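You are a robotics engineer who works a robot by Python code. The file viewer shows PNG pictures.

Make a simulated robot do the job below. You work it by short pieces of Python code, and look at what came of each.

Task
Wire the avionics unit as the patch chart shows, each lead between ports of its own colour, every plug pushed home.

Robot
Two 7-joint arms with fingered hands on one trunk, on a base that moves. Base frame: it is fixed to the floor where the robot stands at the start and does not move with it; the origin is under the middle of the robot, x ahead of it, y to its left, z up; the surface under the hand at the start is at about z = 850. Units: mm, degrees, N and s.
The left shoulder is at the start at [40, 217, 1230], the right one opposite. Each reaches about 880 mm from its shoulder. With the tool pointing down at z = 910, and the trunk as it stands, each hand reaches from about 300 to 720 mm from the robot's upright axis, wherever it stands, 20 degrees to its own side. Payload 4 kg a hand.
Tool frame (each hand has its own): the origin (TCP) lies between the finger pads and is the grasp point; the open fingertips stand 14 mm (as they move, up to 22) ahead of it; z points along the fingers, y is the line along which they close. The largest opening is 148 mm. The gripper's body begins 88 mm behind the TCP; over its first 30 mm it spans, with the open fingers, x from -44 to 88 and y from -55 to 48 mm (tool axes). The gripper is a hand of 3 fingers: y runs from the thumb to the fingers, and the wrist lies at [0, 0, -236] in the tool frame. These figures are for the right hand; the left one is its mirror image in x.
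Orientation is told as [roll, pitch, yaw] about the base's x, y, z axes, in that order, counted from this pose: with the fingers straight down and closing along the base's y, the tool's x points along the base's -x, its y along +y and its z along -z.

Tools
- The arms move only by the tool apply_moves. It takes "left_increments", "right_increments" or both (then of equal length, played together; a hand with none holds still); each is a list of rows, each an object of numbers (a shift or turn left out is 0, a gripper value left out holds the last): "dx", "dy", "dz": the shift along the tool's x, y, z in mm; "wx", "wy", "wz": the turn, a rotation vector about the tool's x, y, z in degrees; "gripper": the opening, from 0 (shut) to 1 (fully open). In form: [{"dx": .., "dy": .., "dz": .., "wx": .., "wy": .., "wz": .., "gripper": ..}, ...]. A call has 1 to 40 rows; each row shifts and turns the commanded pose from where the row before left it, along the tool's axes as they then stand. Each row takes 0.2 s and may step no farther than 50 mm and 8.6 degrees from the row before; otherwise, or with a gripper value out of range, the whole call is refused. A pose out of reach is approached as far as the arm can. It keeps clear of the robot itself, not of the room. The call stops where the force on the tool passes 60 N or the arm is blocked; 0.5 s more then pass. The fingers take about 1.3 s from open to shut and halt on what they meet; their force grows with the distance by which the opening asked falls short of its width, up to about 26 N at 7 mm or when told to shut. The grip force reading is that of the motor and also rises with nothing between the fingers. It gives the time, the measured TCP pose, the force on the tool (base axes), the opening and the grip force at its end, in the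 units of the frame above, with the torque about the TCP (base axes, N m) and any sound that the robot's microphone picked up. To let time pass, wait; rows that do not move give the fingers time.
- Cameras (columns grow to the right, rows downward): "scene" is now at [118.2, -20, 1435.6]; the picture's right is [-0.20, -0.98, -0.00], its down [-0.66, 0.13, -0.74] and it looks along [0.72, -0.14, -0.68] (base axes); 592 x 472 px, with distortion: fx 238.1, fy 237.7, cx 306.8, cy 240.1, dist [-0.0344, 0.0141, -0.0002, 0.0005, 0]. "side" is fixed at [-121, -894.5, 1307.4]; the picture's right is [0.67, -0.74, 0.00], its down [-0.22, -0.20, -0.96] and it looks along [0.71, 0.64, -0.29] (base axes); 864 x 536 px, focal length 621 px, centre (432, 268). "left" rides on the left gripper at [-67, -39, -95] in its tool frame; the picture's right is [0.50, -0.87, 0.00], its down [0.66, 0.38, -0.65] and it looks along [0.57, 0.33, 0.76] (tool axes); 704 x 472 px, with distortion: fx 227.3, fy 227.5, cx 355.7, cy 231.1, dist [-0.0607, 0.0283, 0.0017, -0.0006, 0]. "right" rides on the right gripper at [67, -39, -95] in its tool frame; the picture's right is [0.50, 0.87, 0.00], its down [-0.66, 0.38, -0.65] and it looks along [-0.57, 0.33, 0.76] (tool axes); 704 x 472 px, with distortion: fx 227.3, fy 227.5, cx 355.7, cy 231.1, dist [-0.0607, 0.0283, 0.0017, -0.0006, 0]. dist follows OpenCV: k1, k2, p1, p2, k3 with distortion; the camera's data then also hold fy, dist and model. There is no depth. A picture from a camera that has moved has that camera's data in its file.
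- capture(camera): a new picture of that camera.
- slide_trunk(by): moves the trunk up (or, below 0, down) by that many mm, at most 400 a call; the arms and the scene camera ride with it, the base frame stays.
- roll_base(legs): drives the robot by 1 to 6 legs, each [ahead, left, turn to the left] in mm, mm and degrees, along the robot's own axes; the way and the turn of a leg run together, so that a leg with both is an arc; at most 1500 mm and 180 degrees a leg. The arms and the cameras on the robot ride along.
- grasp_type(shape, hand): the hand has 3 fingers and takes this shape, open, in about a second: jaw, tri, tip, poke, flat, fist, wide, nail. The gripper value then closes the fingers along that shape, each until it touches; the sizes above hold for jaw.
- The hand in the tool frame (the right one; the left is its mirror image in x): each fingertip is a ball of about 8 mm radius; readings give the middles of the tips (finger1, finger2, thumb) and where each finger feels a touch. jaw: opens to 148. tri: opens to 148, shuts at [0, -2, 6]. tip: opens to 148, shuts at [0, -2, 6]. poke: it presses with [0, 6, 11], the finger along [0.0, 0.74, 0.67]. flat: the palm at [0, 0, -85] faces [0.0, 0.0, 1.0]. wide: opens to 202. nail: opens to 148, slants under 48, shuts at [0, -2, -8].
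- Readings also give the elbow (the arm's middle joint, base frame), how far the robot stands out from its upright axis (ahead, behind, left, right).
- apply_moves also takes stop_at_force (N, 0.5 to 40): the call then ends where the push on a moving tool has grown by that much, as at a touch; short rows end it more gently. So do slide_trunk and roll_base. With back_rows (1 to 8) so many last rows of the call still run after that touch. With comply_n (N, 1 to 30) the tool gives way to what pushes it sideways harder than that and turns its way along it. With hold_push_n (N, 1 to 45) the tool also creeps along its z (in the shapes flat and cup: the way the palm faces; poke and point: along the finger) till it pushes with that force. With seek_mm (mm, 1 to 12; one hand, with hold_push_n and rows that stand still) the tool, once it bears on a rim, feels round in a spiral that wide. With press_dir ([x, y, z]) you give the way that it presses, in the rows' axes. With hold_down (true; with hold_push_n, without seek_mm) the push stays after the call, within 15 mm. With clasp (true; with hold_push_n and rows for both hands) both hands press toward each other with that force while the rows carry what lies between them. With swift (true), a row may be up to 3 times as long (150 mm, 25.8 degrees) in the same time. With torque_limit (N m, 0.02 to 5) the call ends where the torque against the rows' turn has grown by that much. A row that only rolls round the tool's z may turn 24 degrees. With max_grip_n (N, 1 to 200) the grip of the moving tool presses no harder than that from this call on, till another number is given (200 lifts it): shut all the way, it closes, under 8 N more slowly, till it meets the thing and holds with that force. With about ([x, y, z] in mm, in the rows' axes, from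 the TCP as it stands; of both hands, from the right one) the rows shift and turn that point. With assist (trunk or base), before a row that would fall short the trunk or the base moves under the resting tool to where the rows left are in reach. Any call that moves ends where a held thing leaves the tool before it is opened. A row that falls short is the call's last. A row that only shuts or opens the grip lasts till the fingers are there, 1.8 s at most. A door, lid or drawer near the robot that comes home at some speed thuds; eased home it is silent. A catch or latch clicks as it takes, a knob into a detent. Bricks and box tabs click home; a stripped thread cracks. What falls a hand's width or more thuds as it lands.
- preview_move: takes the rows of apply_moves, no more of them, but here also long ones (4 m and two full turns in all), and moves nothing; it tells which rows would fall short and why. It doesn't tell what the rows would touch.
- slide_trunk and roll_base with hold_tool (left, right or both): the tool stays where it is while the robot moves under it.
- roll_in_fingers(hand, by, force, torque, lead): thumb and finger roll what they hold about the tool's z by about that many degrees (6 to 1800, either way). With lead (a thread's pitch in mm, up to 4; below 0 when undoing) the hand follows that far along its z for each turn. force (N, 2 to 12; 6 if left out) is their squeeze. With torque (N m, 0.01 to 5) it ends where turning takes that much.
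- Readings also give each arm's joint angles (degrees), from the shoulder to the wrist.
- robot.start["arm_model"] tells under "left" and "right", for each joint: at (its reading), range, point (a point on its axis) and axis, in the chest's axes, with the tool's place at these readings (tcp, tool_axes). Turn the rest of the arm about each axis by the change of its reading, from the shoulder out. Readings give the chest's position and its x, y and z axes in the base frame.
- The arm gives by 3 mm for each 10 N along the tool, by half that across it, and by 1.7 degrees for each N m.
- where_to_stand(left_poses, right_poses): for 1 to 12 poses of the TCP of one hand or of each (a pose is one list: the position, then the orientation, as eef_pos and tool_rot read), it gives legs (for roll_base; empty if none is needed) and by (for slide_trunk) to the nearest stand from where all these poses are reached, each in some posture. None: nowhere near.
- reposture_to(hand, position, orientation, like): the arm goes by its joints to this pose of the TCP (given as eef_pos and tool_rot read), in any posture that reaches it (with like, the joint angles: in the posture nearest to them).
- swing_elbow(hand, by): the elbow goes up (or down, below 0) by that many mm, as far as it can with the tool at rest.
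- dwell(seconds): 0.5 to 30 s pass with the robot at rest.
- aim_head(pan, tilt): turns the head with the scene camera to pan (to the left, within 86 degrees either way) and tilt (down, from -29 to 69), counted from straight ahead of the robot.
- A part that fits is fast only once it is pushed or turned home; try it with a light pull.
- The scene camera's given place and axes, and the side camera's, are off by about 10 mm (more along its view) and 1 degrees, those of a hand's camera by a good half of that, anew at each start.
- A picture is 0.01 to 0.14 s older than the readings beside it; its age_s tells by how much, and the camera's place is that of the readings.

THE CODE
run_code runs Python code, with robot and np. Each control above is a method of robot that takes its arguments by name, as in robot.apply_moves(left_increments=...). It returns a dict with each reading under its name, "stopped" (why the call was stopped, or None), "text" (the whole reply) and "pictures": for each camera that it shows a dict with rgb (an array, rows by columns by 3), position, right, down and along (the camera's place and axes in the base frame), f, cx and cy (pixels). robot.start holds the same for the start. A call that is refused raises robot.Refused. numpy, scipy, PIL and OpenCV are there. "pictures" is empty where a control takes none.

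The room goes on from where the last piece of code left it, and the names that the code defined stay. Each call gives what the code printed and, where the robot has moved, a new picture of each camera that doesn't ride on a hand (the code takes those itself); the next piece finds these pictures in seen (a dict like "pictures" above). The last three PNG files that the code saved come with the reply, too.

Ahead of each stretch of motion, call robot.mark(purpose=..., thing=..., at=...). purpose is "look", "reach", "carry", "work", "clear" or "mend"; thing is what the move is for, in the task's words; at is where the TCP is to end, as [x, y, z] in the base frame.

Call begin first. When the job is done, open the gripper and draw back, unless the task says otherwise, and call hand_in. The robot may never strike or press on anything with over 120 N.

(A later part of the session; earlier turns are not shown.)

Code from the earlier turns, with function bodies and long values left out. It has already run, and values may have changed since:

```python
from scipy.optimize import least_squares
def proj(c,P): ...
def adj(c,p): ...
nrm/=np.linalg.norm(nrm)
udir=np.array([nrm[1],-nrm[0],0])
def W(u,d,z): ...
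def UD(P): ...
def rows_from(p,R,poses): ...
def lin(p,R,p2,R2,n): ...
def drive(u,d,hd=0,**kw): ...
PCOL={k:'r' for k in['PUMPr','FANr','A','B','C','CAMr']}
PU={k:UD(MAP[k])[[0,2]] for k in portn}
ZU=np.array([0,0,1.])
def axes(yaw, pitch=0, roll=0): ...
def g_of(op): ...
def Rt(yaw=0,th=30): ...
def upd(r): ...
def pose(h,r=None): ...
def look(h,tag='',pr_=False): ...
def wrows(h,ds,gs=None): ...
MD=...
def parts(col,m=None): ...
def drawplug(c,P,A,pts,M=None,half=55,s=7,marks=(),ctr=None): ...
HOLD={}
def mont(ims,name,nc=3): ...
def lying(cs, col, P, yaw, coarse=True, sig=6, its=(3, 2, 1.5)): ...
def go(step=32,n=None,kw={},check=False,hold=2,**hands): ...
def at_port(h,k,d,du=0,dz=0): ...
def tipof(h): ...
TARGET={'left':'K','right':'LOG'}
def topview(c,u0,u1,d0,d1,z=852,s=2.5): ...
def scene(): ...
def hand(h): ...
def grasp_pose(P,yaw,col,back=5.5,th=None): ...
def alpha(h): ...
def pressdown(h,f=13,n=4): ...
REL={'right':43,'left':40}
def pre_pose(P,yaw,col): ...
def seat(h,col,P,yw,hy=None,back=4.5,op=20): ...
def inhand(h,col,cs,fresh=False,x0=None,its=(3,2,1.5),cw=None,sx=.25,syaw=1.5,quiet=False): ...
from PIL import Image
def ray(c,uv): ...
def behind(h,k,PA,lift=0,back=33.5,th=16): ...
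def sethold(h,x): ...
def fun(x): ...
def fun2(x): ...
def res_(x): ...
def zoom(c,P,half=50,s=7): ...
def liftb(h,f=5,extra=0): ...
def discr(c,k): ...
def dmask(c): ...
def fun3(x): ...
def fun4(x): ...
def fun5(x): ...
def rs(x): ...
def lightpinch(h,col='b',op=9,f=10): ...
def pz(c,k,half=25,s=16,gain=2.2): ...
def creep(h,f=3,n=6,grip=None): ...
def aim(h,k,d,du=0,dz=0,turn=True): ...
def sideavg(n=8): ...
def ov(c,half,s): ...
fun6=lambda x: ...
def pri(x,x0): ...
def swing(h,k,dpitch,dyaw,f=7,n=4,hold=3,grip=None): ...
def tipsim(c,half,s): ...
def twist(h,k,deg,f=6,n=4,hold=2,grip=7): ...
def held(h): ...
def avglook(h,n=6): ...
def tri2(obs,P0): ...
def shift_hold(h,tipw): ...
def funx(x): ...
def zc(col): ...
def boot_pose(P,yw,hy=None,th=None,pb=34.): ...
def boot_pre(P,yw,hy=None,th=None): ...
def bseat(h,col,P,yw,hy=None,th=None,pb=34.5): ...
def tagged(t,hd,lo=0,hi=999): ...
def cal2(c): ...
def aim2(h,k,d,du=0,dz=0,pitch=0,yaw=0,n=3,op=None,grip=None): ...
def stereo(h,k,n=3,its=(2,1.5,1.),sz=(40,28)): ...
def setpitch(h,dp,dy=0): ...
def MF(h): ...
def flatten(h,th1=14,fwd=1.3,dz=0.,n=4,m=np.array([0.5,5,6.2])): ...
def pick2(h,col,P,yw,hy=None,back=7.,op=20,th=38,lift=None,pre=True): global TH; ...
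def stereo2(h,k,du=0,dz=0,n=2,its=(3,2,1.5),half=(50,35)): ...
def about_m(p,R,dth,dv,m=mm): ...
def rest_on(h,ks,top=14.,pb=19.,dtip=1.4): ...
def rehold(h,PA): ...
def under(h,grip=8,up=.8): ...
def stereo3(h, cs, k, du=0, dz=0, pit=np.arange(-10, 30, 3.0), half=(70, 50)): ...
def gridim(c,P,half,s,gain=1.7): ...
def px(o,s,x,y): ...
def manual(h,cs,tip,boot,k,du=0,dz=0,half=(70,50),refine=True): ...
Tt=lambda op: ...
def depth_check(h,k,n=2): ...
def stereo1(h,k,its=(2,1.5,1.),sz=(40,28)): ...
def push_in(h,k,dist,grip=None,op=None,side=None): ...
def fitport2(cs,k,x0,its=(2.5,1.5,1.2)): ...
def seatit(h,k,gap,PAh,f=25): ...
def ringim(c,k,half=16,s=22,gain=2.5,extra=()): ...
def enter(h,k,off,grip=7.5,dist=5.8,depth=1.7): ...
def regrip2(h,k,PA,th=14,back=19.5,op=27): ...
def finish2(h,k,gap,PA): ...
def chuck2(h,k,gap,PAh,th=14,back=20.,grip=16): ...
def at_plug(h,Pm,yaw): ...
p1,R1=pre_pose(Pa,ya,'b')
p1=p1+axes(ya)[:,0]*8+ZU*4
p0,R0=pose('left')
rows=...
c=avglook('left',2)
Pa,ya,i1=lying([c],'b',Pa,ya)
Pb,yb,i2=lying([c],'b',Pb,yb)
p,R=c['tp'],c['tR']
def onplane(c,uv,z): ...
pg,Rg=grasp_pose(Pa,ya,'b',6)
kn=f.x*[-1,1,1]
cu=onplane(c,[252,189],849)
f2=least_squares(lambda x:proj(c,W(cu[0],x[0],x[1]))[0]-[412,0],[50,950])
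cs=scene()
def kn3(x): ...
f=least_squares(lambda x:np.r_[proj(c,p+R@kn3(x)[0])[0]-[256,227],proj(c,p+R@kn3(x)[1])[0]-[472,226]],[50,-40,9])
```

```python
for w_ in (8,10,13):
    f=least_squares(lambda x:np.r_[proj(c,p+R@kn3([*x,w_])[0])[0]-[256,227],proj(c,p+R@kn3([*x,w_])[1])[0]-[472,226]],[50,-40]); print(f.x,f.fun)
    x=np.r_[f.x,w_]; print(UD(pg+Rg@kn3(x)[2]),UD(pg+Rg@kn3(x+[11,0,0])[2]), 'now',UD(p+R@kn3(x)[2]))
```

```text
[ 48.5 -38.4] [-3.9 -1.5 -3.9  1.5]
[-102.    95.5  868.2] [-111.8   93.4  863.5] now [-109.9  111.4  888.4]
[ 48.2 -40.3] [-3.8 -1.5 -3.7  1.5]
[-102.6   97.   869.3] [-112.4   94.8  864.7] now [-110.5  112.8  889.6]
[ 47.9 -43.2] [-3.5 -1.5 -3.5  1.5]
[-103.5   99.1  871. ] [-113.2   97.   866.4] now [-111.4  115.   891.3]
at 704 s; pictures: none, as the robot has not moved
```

```python
h='left'; TH=33; REL[h]=33
ok,ims=seat(h,'b',Pa,ya,None,6,24); print(ok)
if ok:
    ok=lightpinch(h); print(ok)
    if ok:
        c=look(h,'held'); ims+=inhand(h,'b',[c],fresh=True); alpha(h)
mont(ims,'a.png')
```

```text
lying b [-38.8  71.  854.5] -29.8 n [162]
seat: plug from pinch [ 6.7 -1.8 -5.8] z 870.3 touch [[-18.9, 15.6, 10.7], [19.4, 16.1, 10.6], None] F [-0.3, -0.5, 2.2]
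True
 tips [[-17.3, 8.4, 5.4], [16.8, 7.9, 5.2], [-0.2, -20.5, 6.3]] touch [[-19.9, 14.5, 10.5], [20.3, 14.5, 9.9], None] gf 0.0 F [-1.1, 0.8, 7.7] 
 tips [[-14.1, 4.3, 4.5], [15.2, 3.4, 4.3], [0.2, -12.6, 5.0]] touch [[-9.4, 5.4, 5.1], [28.5, 20.8, -4.3], None] gf 3.2 F [-1.0, 0.4, 5.1] 
 tips [[-13.1, 6.4, 5.2], [14.7, 7.2, 5.7], [-0.1, -13.9, 4.9]] touch [[-9.0, 6.8, 5.2], [8.1, 7.0, 4.8], None] gf 3.0 F [0.2, 0.1, -0.7] 
True
left in tool [ 1.5 -0.8 24.  -0.9 -2.8  2.3] n [130] | tip udz [-27.   48.1 875. ] ypr [-30.4  -3.    2.4]
 tips from plug front (along, side, up) [-19.9   0.5   2.7] thumb [-10.    2.3  20.8] gap 27.8
at 715 s; pictures: scene, side, a.png
```

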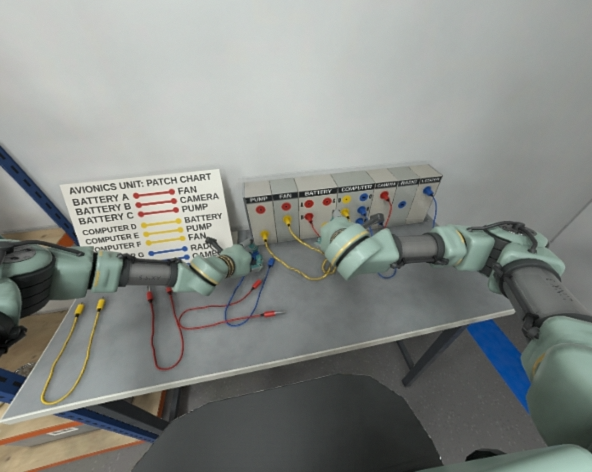

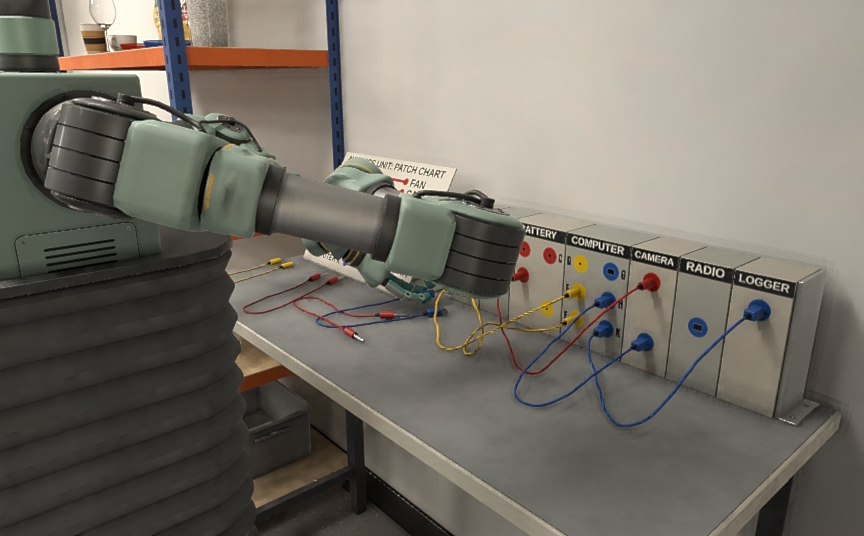

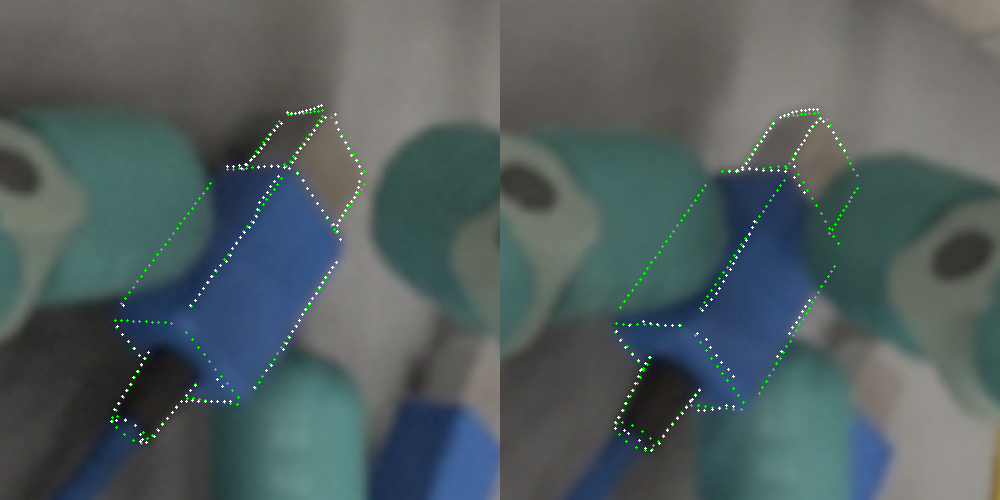

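```python
TARGET['left']='G'; TH=33
p1,R1=pre_pose(Pb,-22,'b'); p1=p1+axes(-22)[:,0]*4+ZU*5
print(UD(pose('right')[0]),UD(p1))
robot.mark(purpose='reach',thing='blue plug for RADIO',at=list(p1))
r=go(step=30,check=True,kw=dict(max_grip_n=3.5),left=dict(wp=[(W(-65,98,915),Rt(-30,33)),(W(-130,125,945),Rt(-28,33)),(W(-185,135,950),Rt(-25,33))],op=5),
     right=dict(wp=[(W(130,160,985),Rt(-14,33)),(W(35,145,925),Rt(-21,33)),(p1,R1)]))
hand('left'); print(held('left'))
c=look('right','b1b',True)
Pb,yb,i2=lying([c],'b',Pb,-22)
Image.fromarray(c['rgb']).resize((1408,944),Image.BICUBIC).save('b.png'); mont(i2,'a.png')
```

```text
[ 182.4  170.4 1021.2] [ -2.1 120.2 889.6]
 tips [[-13.7, 6.0, 6.3], [14.7, 7.2, 5.7], [0.3, -13.1, 4.8]] touch [[-7.8, 5.9, 5.6], [8.1, 7.7, 6.4], None] gf 3.4 F [0.1, 0.0, 0.3] 
True
right ports ['PUMPr'] vis-read [ 1.7 -1.  -1.6] maxres 0.0778866590349594
lying b [  8.9  93.1 854.5] -21.2 n [96]
at 722 s; pictures: scene, side, b.png, a.png
```

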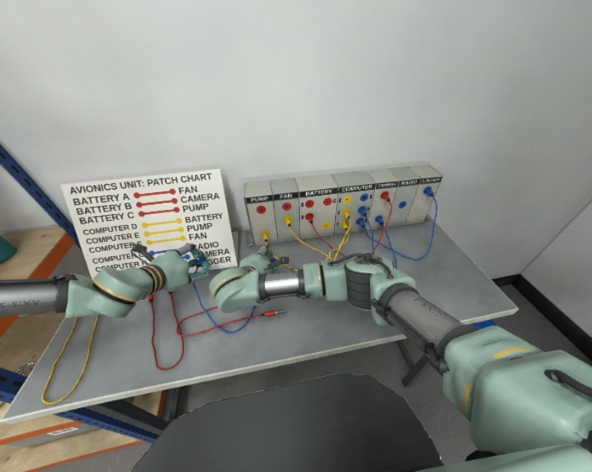

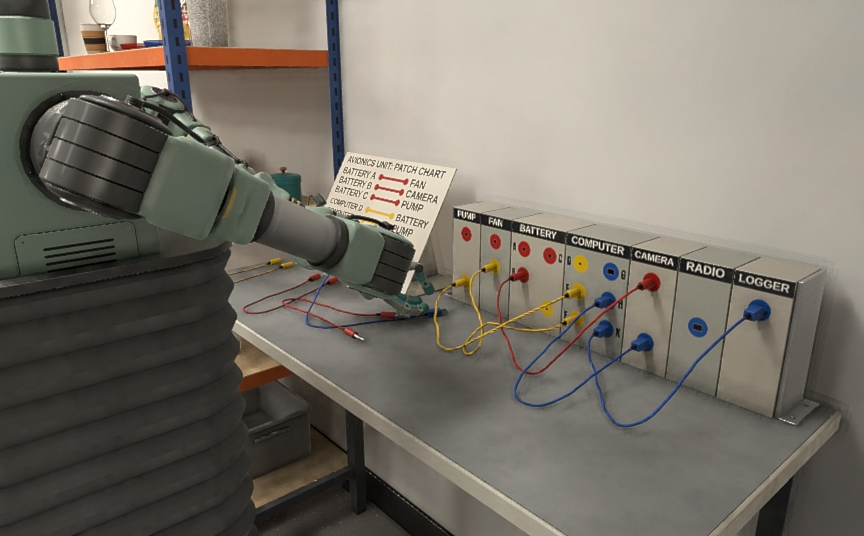

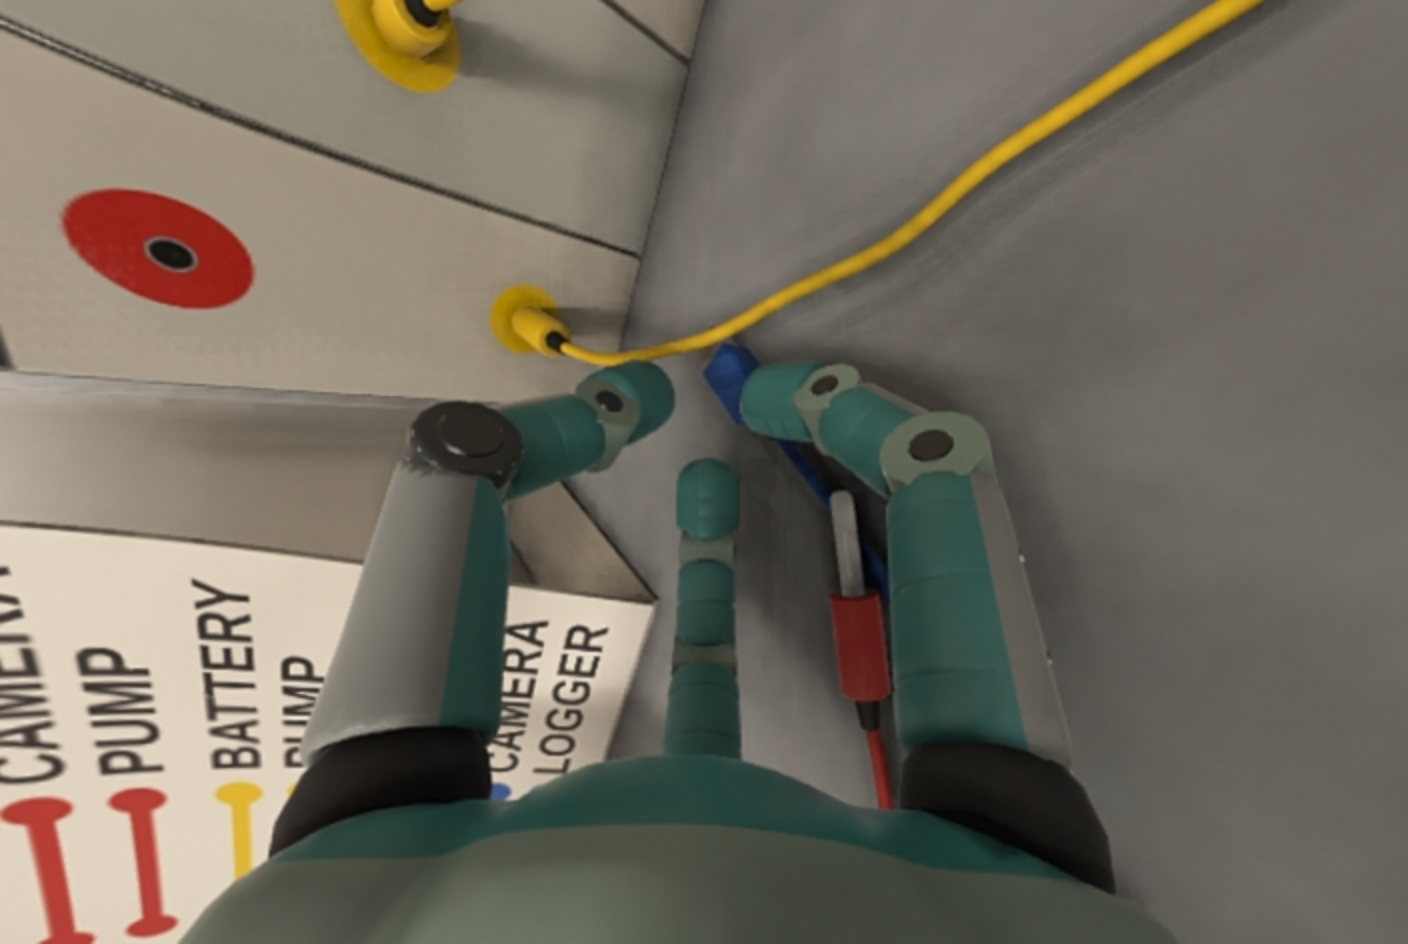

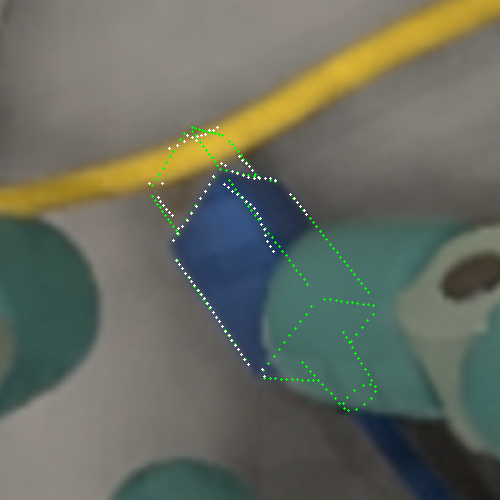

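```python
def lightpinch2(h,lift,op=9,f=10):
    pressdown(h,f,3)
    r=upd(robot.apply_moves(**{h+'_increments':wrows(h,[-ZU*.4,0*ZU,0*ZU,0*ZU],[g_of(op),None,None,None])},max_grip_n=3)); hand(h)
    r=upd(robot.apply_moves(**{h+'_increments':wrows(h,[ZU*3,ZU*4+lift*.05,ZU*6+lift*.25,ZU*7+lift*.4,ZU*5+lift*.3,0*ZU,0*ZU])},max_grip_n=2.5)); hand(h)
    return held(h)
h='right'; REL[h]=33; yb=-22
ok,ims=seat(h,'b',Pb,yb,None,6,24); print(ok)
if ok:
    ok=lightpinch2(h,-nrm*22); print(ok)
    if ok:
        c=look(h,'held'); ims+=inhand(h,'b',[c],fresh=True); alpha(h)
hand('left'); mont(ims,'a.png')
```

```text
lying b [  7.9  94.4 854.5] -22.1 n [147]
seat: plug from pinch [ 6.6  0.7 -4.2] z 868.7 touch [None, [-19.7, 17.1, 11.2], None] F [-0.1, -1.1, 0.9]
True
 tips [[17.5, 7.4, 5.1], [-16.1, 8.2, 5.1], [0.6, -20.2, 5.9]] touch [[18.9, 13.4, 11.5], [-21.0, 14.8, 11.0], None] gf 0.1 F [0.5, 0.1, 7.7] 
 tips [[13.7, 4.1, 5.2], [-14.3, 3.9, 6.2], [-0.1, -13.5, 4.3]] touch [[8.8, 5.3, 5.5], [-11.4, 5.7, 6.1], None] gf 2.8 F [-0.5, 0.8, 3.1] 
 tips [[14.3, 4.8, 6.7], [-14.1, 4.9, 5.6], [-0.1, -13.5, 4.3]] touch [[7.5, 4.4, 5.8], [-7.8, 5.1, 6.2], None] gf 2.5 F [0.3, -0.9, 0.3] 
True
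right in tool [-0.2 -5.6 21.2 -1.   5.6 -0.4] n [85] | tip udz [ 19.4  91.4 883.1] ypr [-23.3   5.7  -0.4]
 tips from plug front (along, side, up) [-18.3  -0.6   1.2] thumb [-8.3 -0.4 16.7] gap 28.4
 tips [[-13.7, 6.0, 6.3], [14.7, 7.2, 5.7], [0.3, -13.1, 4.8]] touch [[-8.1, 6.2, 6.6], [8.2, 7.6, 6.5], None] gf 3.3 F [0.4, -0.5, 0.5]
at 738 s; pictures: scene, side, a.png
```

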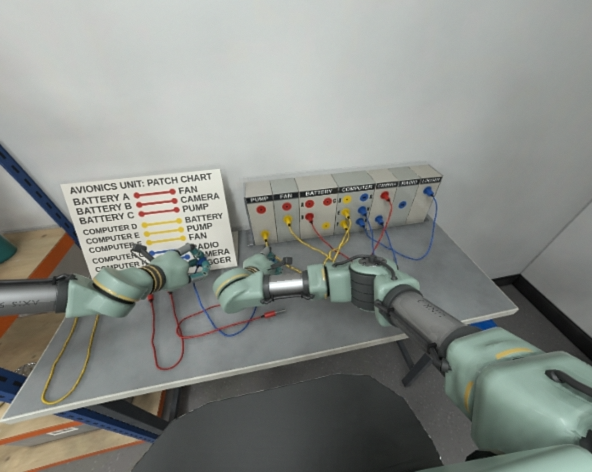

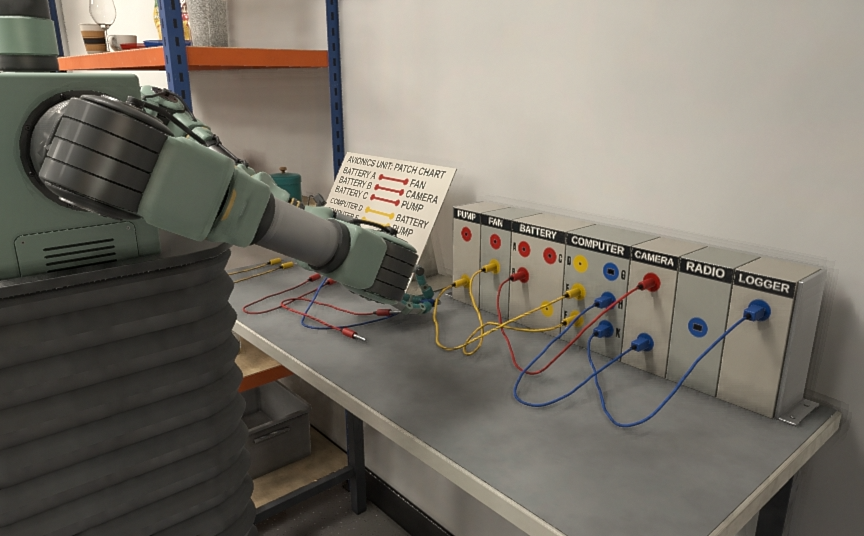

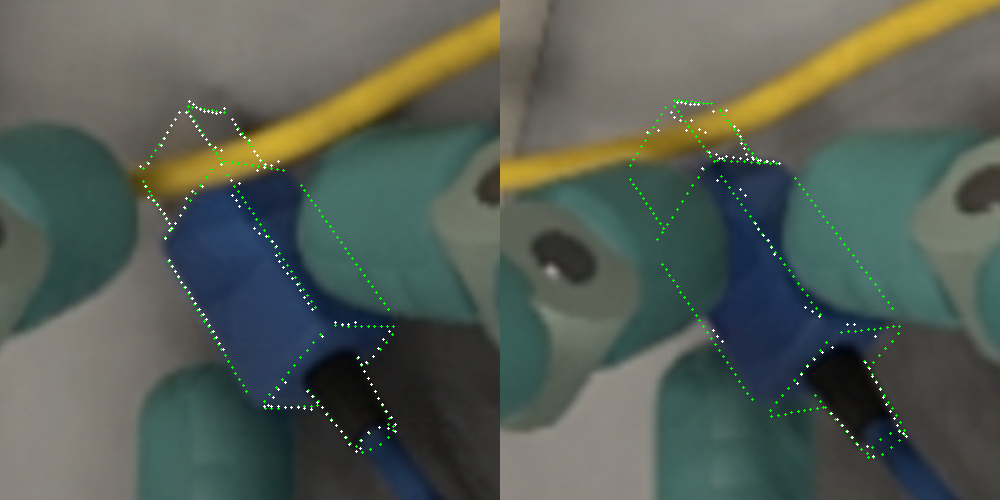

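```python
TARGET['right']='RAD'
pr,Rr=pose('right'); u_=UD(pr); print(u_)
robot.mark(purpose='carry',thing='blue lead to G and RADIO',at=list(W(110,140,1070)))
r=go(step=24,check=True,kw=dict(max_grip_n=3.5),left=dict(wp=[(W(-170,130,975),Rt(-20,33)),(W(-145,130,1020),Rt(-12,33)),(W(-125,140,1070),Rt(-5,33))]),
     right=dict(wp=[(pr-nrm*22-udir*8+ZU*3,Rr),(pr-nrm*30-udir*2+ZU*35,Rt(-20,33)),(W(60,135,1000),Rt(-10,33)),(W(115,140,1070),Rt(0,33))],op=5))
hand('left'); hand('right')
```

```text
[  6.9 121.9 888.7]
 tips [[-13.7, 6.0, 6.3], [14.7, 7.2, 5.7], [0.3, -13.1, 4.8]] touch [[-7.9, 5.9, 5.5], [7.9, 7.3, 6.2], None] gf 3.4 F [0.8, -1.2, -0.5] 
 tips [[14.3, 4.8, 6.7], [-14.1, 4.9, 5.6], [0.1, -12.3, 4.7]] touch [[7.9, 5.0, 6.6], [-8.2, 4.0, 5.8], None] gf 3.5 F [1.0, -1.0, 0.3]
at 743 s; pictures: scene, side
```

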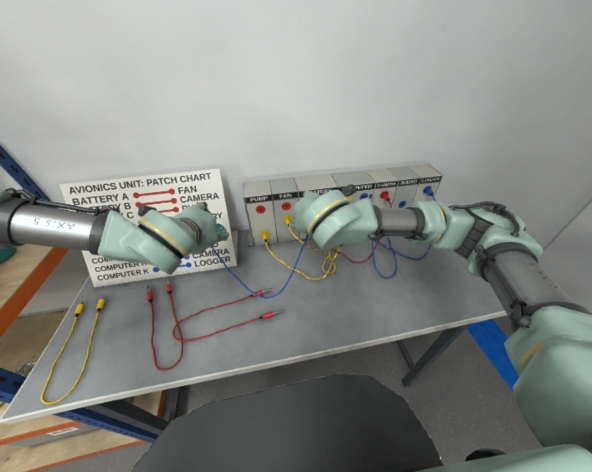

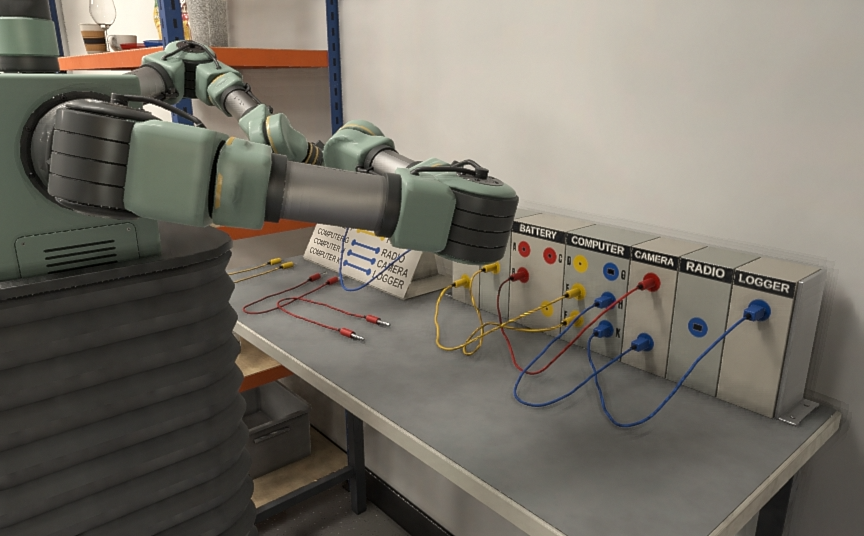

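```python
drive(410,735,0); hand('left'); hand('right')
h,k='left','G'
if held('left') and held('right'):
    p1,R1=at_port(h,k,14)
    robot.mark(purpose='carry',thing='blue plug to port G',at=list(p1))
    r=go(step=24,check=True,left=dict(wp=[(W(320,95,1030),Rt(-2,33)),(p1,R1)]),right=dict(wp=[(W(500,115,1055),Rt(25,33)),(W(476,98,1040),Rt(48,33))]))
    hand('left'); hand('right')
    c1=look('left','s',True); c2=look('right','s',True)
    mont([c1['rgb'],c2['rgb']],'b.png',2)
    mont([gridim(c1,tipof(h)-nrm*20,70,5),gridim(c2,tipof(h)-nrm*20,35,10)],'a.png',2)
```

```text
base [414.  728.1   0. ] 0.08598155402504304
 tips [[-13.7, 6.0, 6.3], [14.7, 7.2, 5.7], [0.3, -13.1, 4.8]] touch [[-8.6, 5.9, 5.8], [8.0, 6.9, 4.7], None] gf 3.5 F [-0.9, -0.4, -0.4] 
 tips [[14.3, 4.8, 6.7], [-14.1, 4.9, 5.6], [0.1, -12.3, 4.7]] touch [[8.3, 4.6, 5.4], [-8.1, 5.7, 5.8], None] gf 3.7 F [0.6, 0.4, -0.1] 
 tips [[-13.7, 6.0, 6.3], [14.7, 7.2, 5.7], [0.3, -13.1, 4.8]] touch [[-7.1, 5.9, 5.8], [8.2, 6.5, 5.5], None] gf 3.3 F [1.1, 0.7, -0.7] 
 tips [[14.3, 4.8, 6.7], [-14.1, 4.9, 5.6], [0.1, -12.3, 4.7]] touch [[8.3, 4.7, 6.7], [-8.2, 5.3, 6.2], None] gf 3.7 F [0.8, -0.8, 0.0] 
left ports ['BATy', 'D'] vis-read [-1.8  0.1 -1.2] maxres 0.054218864756990115
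right ports ['RAD'] vis-read [ 0.7 -1.4  0.2] maxres 0.06989951653795856
origin 285 140 scale 5
origin 265 116 scale 10
at 768 s; pictures: scene, side, b.png, a.png
```

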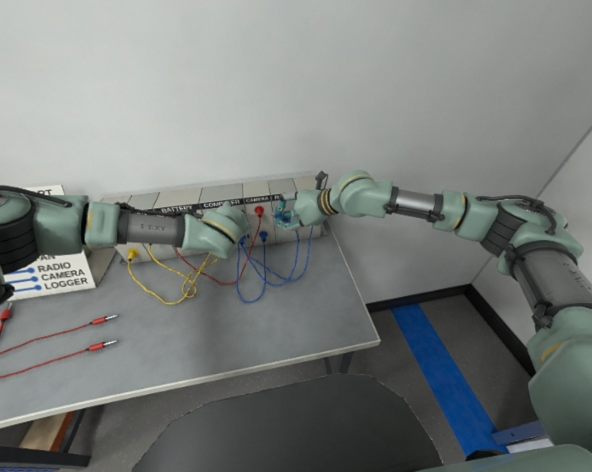

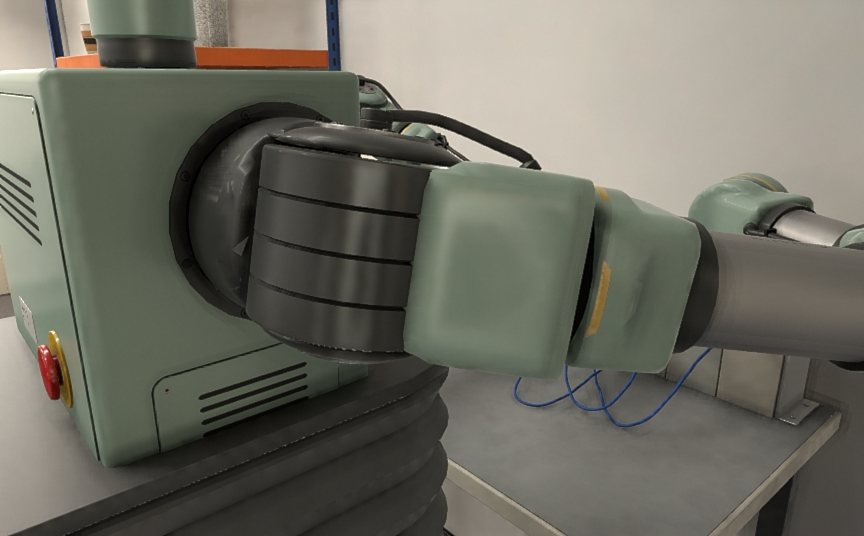

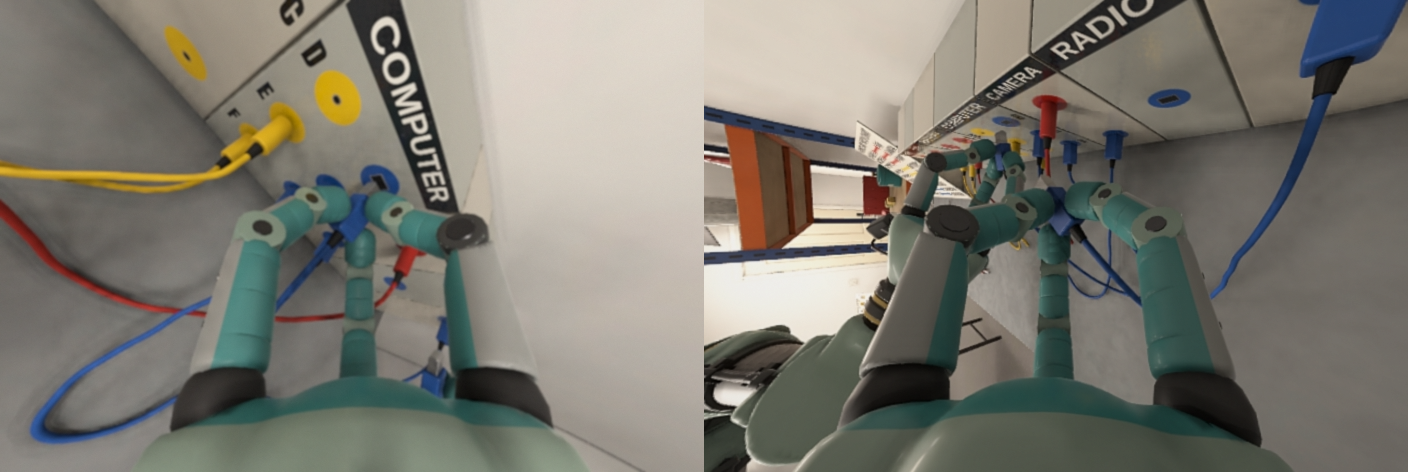

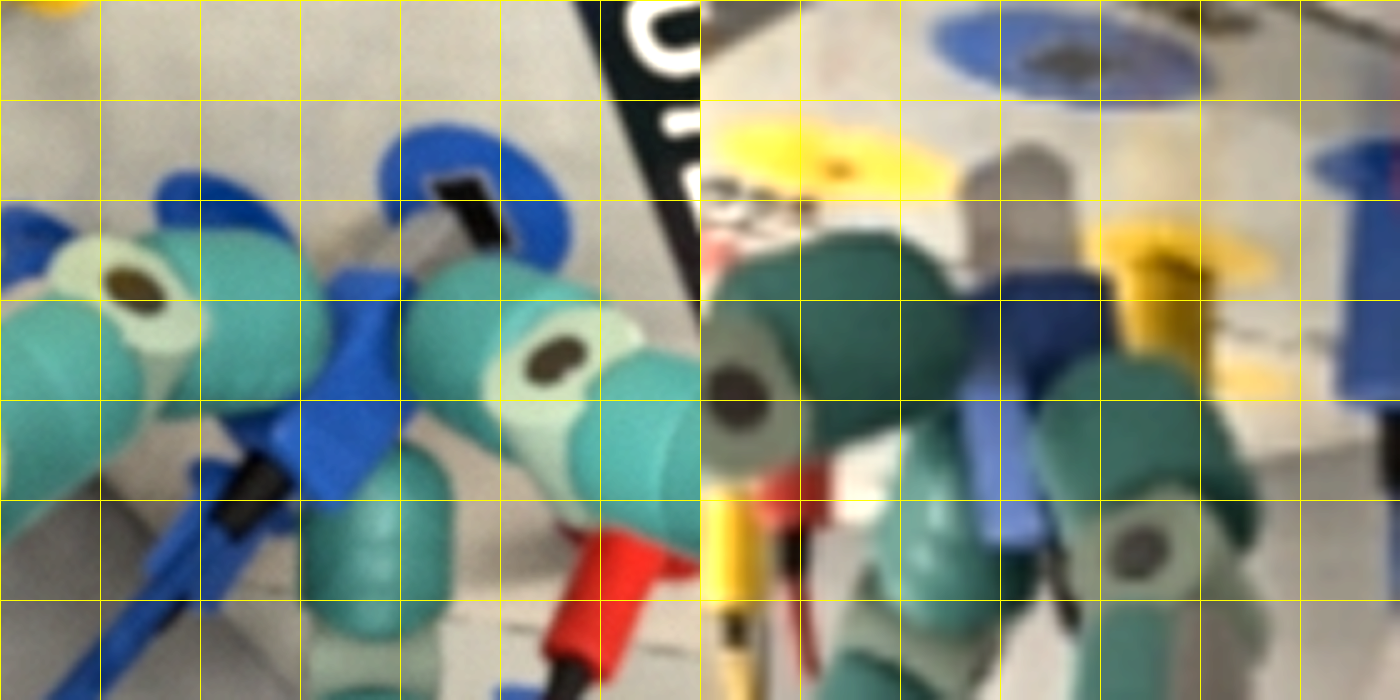

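```python
O_=np.array([PU[k][0],0,PU[k][1]]); Pk=W(PU[k][0],0,PU[k][1])
inhand(h,'b',[c1]); alpha(h)
inhand(h,'b',[c1,c2],x0=HOLD[h]['x'],its=(2.5,1.5,1.),sx=2,syaw=2); alpha(h); print(UD(tipof(h))-O_)
p,R=pose(h); P=p+R@HOLD[h]['P']; A=R@HOLD[h]['A']
mont([drawplug(c_,P,A,parts('b'),half=hf,s=350//hf,marks=[Pk]) for c_,hf in zip((c1,c2),(50,35))],'a.png',2)
```

```text
left in tool [ 1.4 -3.7 22.3 -0.1  8.7  0.4] n [91] | tip udz [ 332.5   12.3 1001.8] ypr [ 1.4 11.3 -1.6]
 tips from plug front (along, side, up) [-19.1   0.9   3.1] thumb [-6.8  1.2 18.6] gap 28.4
left in tool [ 1.9 -4.8 21.7 -0.5 11.1 -1.1] n [75, 79] | tip udz [ 332.9   12.5 1003.5] ypr [ 1.1 13.8 -3.1]
 tips from plug front (along, side, up) [-19.2   1.2   2.8] thumb [-6.3  1.1 17.8] gap 28.4
[-3.3 12.5  6.5]
at 768 s; pictures: a.png
```

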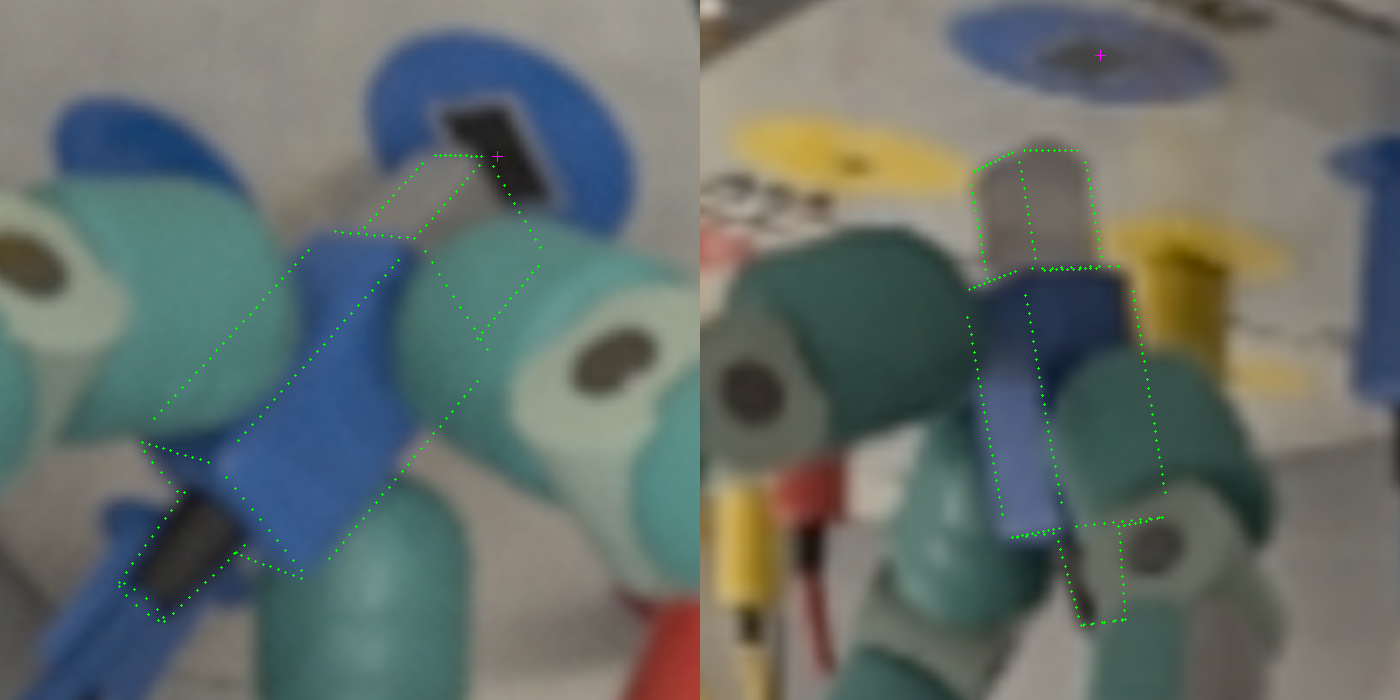

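```python
def tweak(c,P,uv):
    f=least_squares(lambda x:np.r_[proj(adj(c,np.r_[0,0,0,x]),P)[0]-uv,x*1e-3],np.zeros(3)); c2=adj(c,np.r_[0,0,0,f.x]); return c2
x=HOLD[h]['x'].copy(); x[5]=0.8; x[4]=10; t=tipof(h); sethold(h,x); shift_hold(h,t-ZU*.8)
aim2(h,k,4.5,pitch=0,op=3,grip=6)
c1=look(h,'s',True); c2=look('right','s',True)
mont([gridim(c1,tipof(h)-nrm*6,35,10),gridim(c2,tipof(h)-nrm*6,17,20)],'a.png',2)
print([proj(c_,Pk) for c_ in (c1,c2)])
```

```text
 tips [[-13.8, 4.8, 5.0], [13.6, 5.0, 4.2], [-0.4, -9.6, 3.2]] touch [[-8.0, 5.1, 5.2], [8.0, 4.3, 5.4], [-0.2, -4.8, 7.9]] gf 5.9 F [-0.3, 0.6, -0.4] 
left ports ['BATy', 'D', 'G'] vis-read [-2.4 -0.7 -1.4] maxres 0.04560895266723719
right ports ['RAD'] vis-read [ 0.6 -1.4  0.2] maxres 0.06758020561892408
origin 336 160 scale 10
origin 285 114 scale 20
[array([[380.7, 184.5]]), array([[303.1, 121.4]])]
at 775 s; pictures: scene, side, a.png
```

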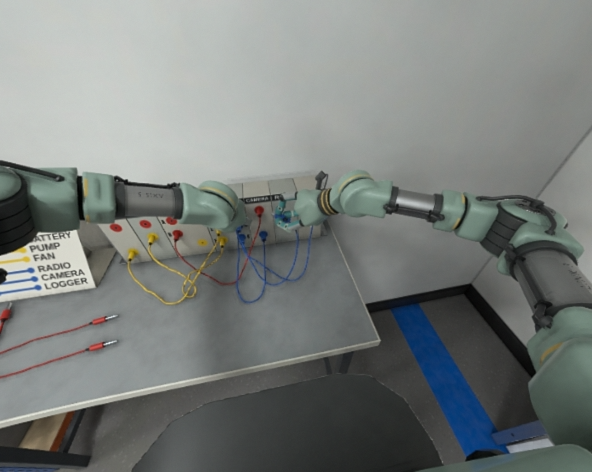

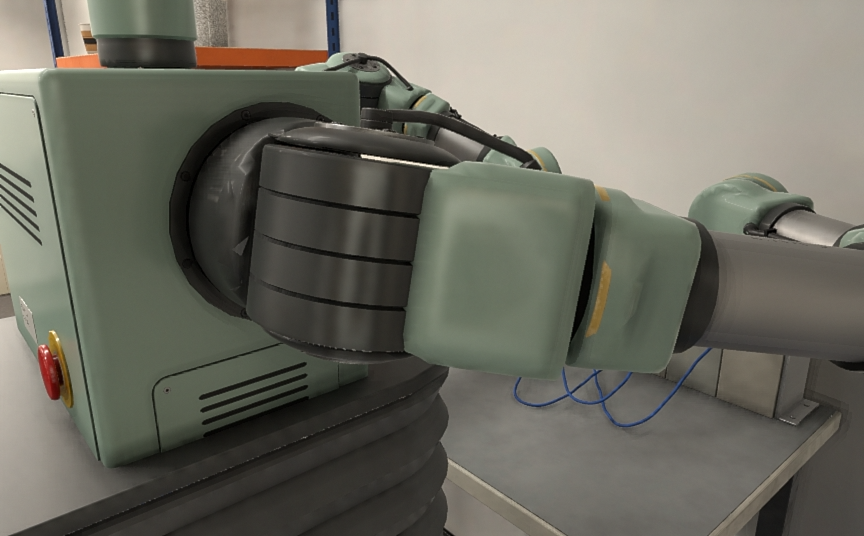

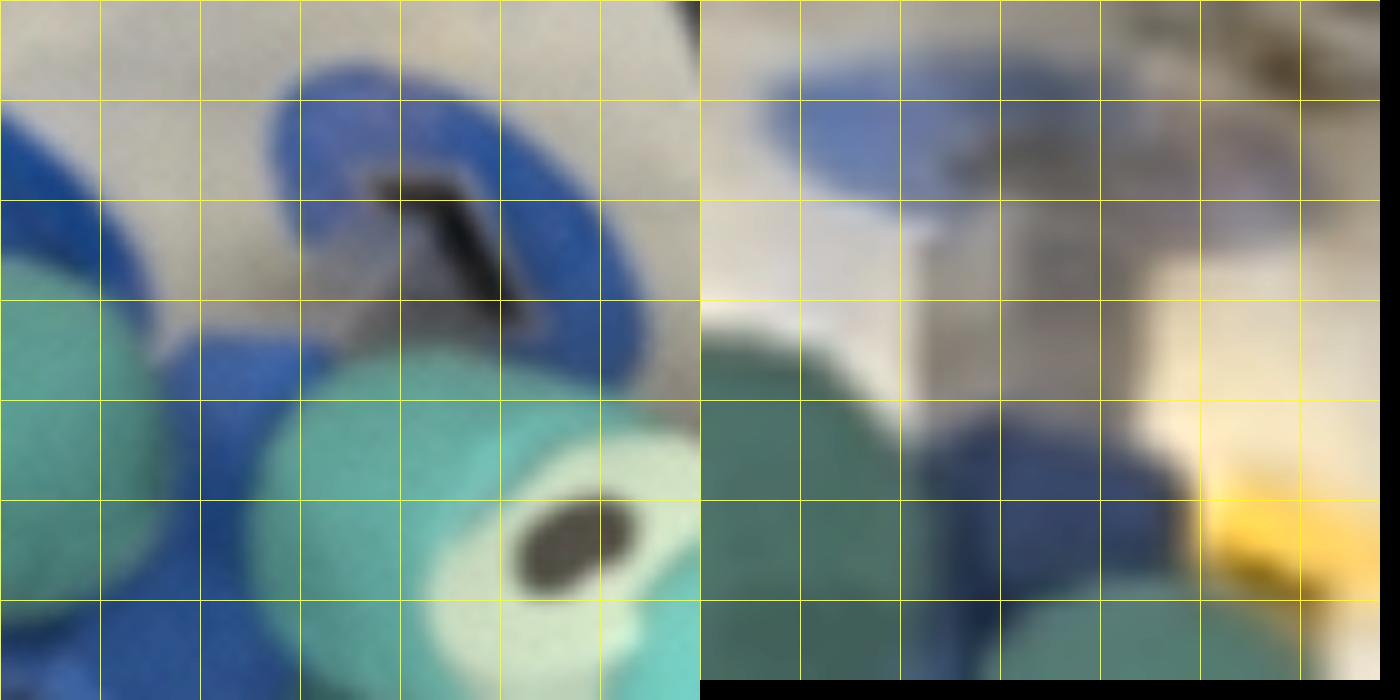

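```python
c2t=tweak(c2,Pk,[301.8,121.7])
inhand(h,'b',[c1,c2t],x0=HOLD[h]['x'],its=(2.5,1.5,1.),sx=3,syaw=3); alpha(h); print(UD(tipof(h))-O_)
p,R=pose(h); P=p+R@HOLD[h]['P']; A=R@HOLD[h]['A']
cor=[Pk+udir*a*6.05+ZU*b*3.9 for a in(-1,1) for b in (-1,1)]
mont([drawplug(c_,P,A,parts('b'),half=hf,s=350//hf,marks=cor) for c_,hf in zip((c1,c2t),(50,25))],'a.png',2)
```

```text
left in tool [ 1.9 -5.2 22.2  1.  11.1 -1. ] n [70, 49] | tip udz [336.1   3.9 997.6] ypr [ 1.3  1.5 -1.7]
 tips from plug front (along, side, up) [-19.7   2.3   5.1] thumb [-10.6   2.3  16.4] gap 27.4
[-0.1  3.9  0.6]
at 775 s; pictures: a.png
```

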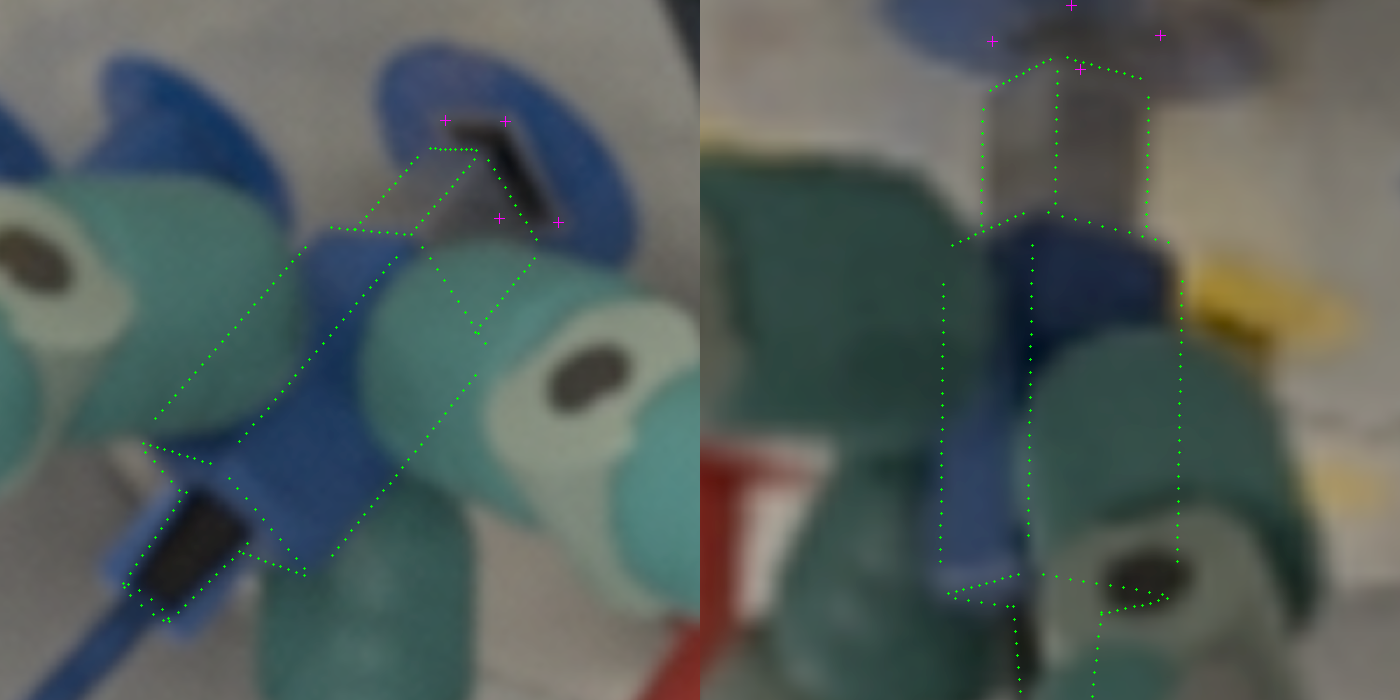

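```python
def enterb(h,k,off,ypr=(0,0,0),depth=1.3,grip=8.5,dist=6.):
    robot.mark(purpose='work',thing='plug into port '+k,at=list(at_port(h,k,-MD[PCOL[k]]['pl'])[0]))
    p,R=pose(h); t=tipof(h); Q=axes(0)@axes(*ypr).T; R1=Q@R; p1=t+Q@(p-t)-udir*off[0]-ZU*off[2]; a=off[1]+depth
    ps=[(p1,R1),(p1+nrm*a*.35,R1),(p1+nrm*a*.7,R1),(p1+nrm*a,R1)]+[(p1+nrm*a,R1)]*3
    r=upd(robot.apply_moves(**{h+'_increments':rows_from(p,R,ps)})); F=MF(h); print('mouth F',F); hand(h)
    if F[1]>1.5 or r['stopped'] or not held(h): return False
    r=upd(robot.apply_moves(**{h+'_increments':wrows(h,[nrm*dist/3]*3+[0*ZU]*3)},max_grip_n=grip)); print('pushed F',MF(h)); hand(h); return True
ok=enterb(h,k,[-0.3,4.1,0.8],(0.7,0.5,-1.0)); print(ok)
c1=look(h,'e'); c2=tweak(look('right','e'),Pk,[301.8,121.7])
x,PA,ims=fitport2([c1,c2],k,[8.5 if ok else 11.5,0,1]); mont(ims,'a.png',2)
```

```text
mouth F [0.5 0.2 0.2]
 tips [[-13.4, 4.9, 4.8], [13.6, 5.0, 4.2], [-0.4, -9.6, 3.2]] touch [[-7.8, 4.5, 6.2], [8.1, 5.1, 5.4], [-0.1, -4.8, 8.8]] gf 6.8 F [-0.7, -0.9, -0.3] 
pushed F [ 0.1  3.3 -0.1]
 tips [[-13.4, 4.9, 4.8], [13.6, 5.0, 4.2], [0.1, -8.7, 4.0]] touch [[-7.9, 4.8, 5.2], [8.3, 5.0, 4.8], [-0.6, -3.3, 6.8]] gf 8.8 F [-2.8, 0.5, -0.2] 
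True
in port G gap,yaw,pitch,du,dz [ 7.8  0.3  2.8  0.2 -0.1] n [50, 35] 6.5
at 782 s; pictures: scene, side, a.png
```

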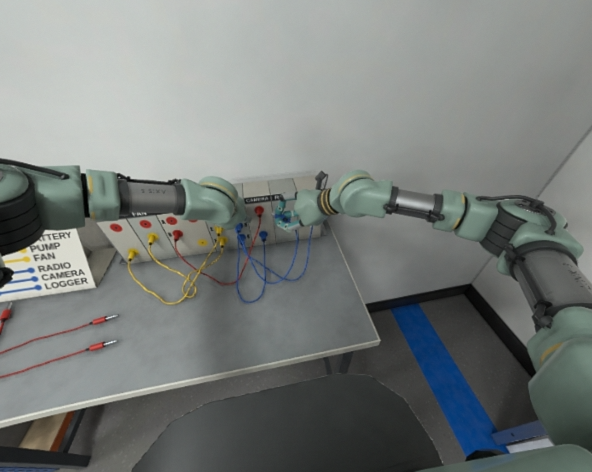

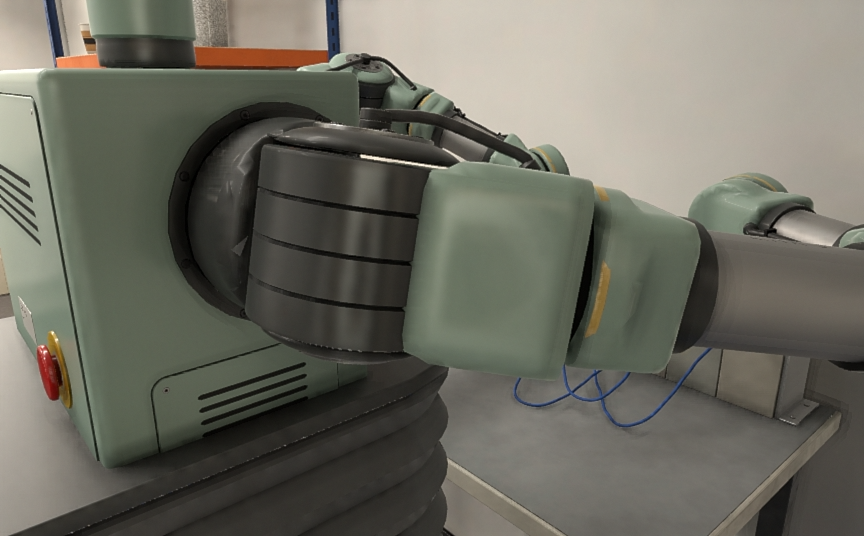

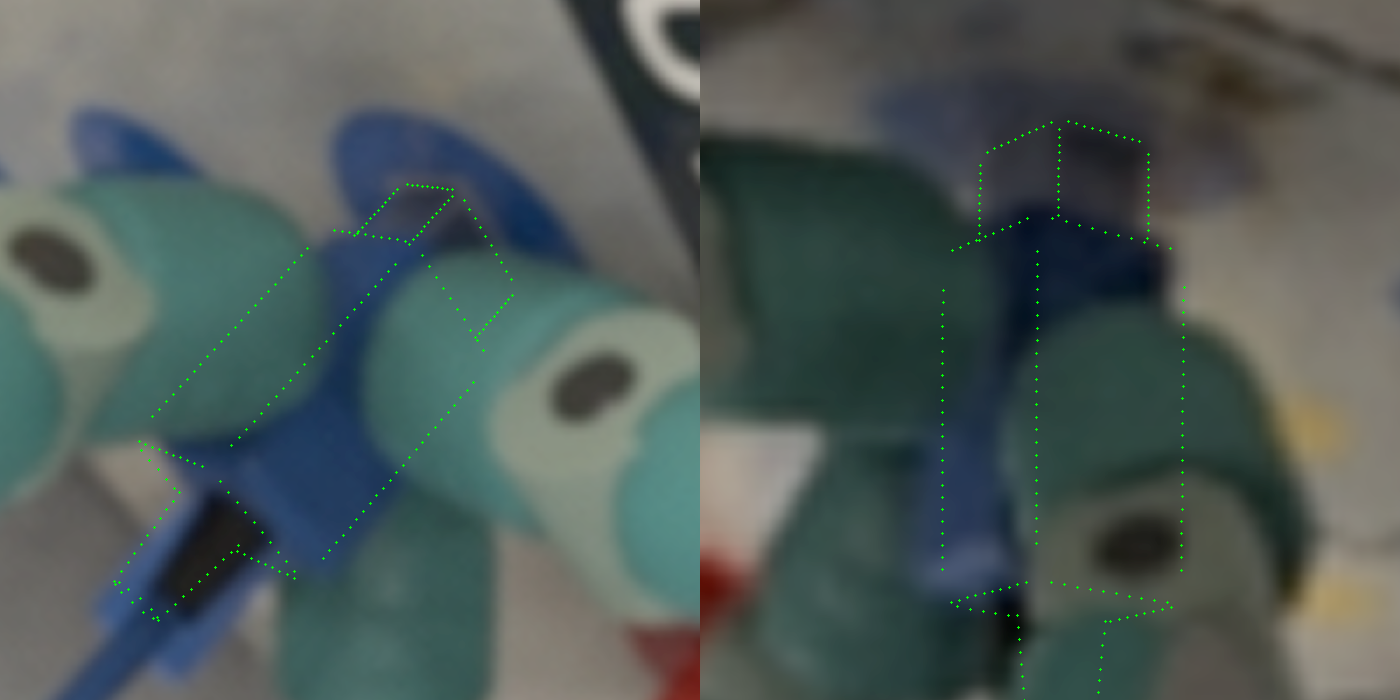

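```python
PA=(Pk-nrm*7.0,axes(0,2))
x,PA2,im=behind(h,k,PA,lift=0,back=36); hand(h); hand('right')
c2=tweak(look('right','e'),Pk,[301.8,121.7])
mont([im,drawplug(c2,PA2[0],PA2[1],PA2[2],half=30,s=10)],'a.png',2)
```

```text
behind [] [0.3 0.1 0.7] None
in port G gap,yaw,pitch,du,dz [ 8.4  0.9 -2.3 -0.2  0.1] n 119
 chuck centre from plug front [-34.7   0.4  -4.4]
 tips [[-18.3, 9.6, 5.9], [19.3, 10.1, 6.1], [0.4, -21.9, 6.5]] touch None gf 0.1 F [-0.1, -0.3, 0.7] 
 tips [[14.3, 4.8, 6.7], [-14.1, 4.9, 5.6], [0.1, -12.3, 4.7]] touch [[8.3, 5.5, 6.1], [-8.3, 5.6, 6.4], None] gf 3.3 F [-0.4, -0.5, -0.8]
at 788 s; pictures: scene, side, a.png
```

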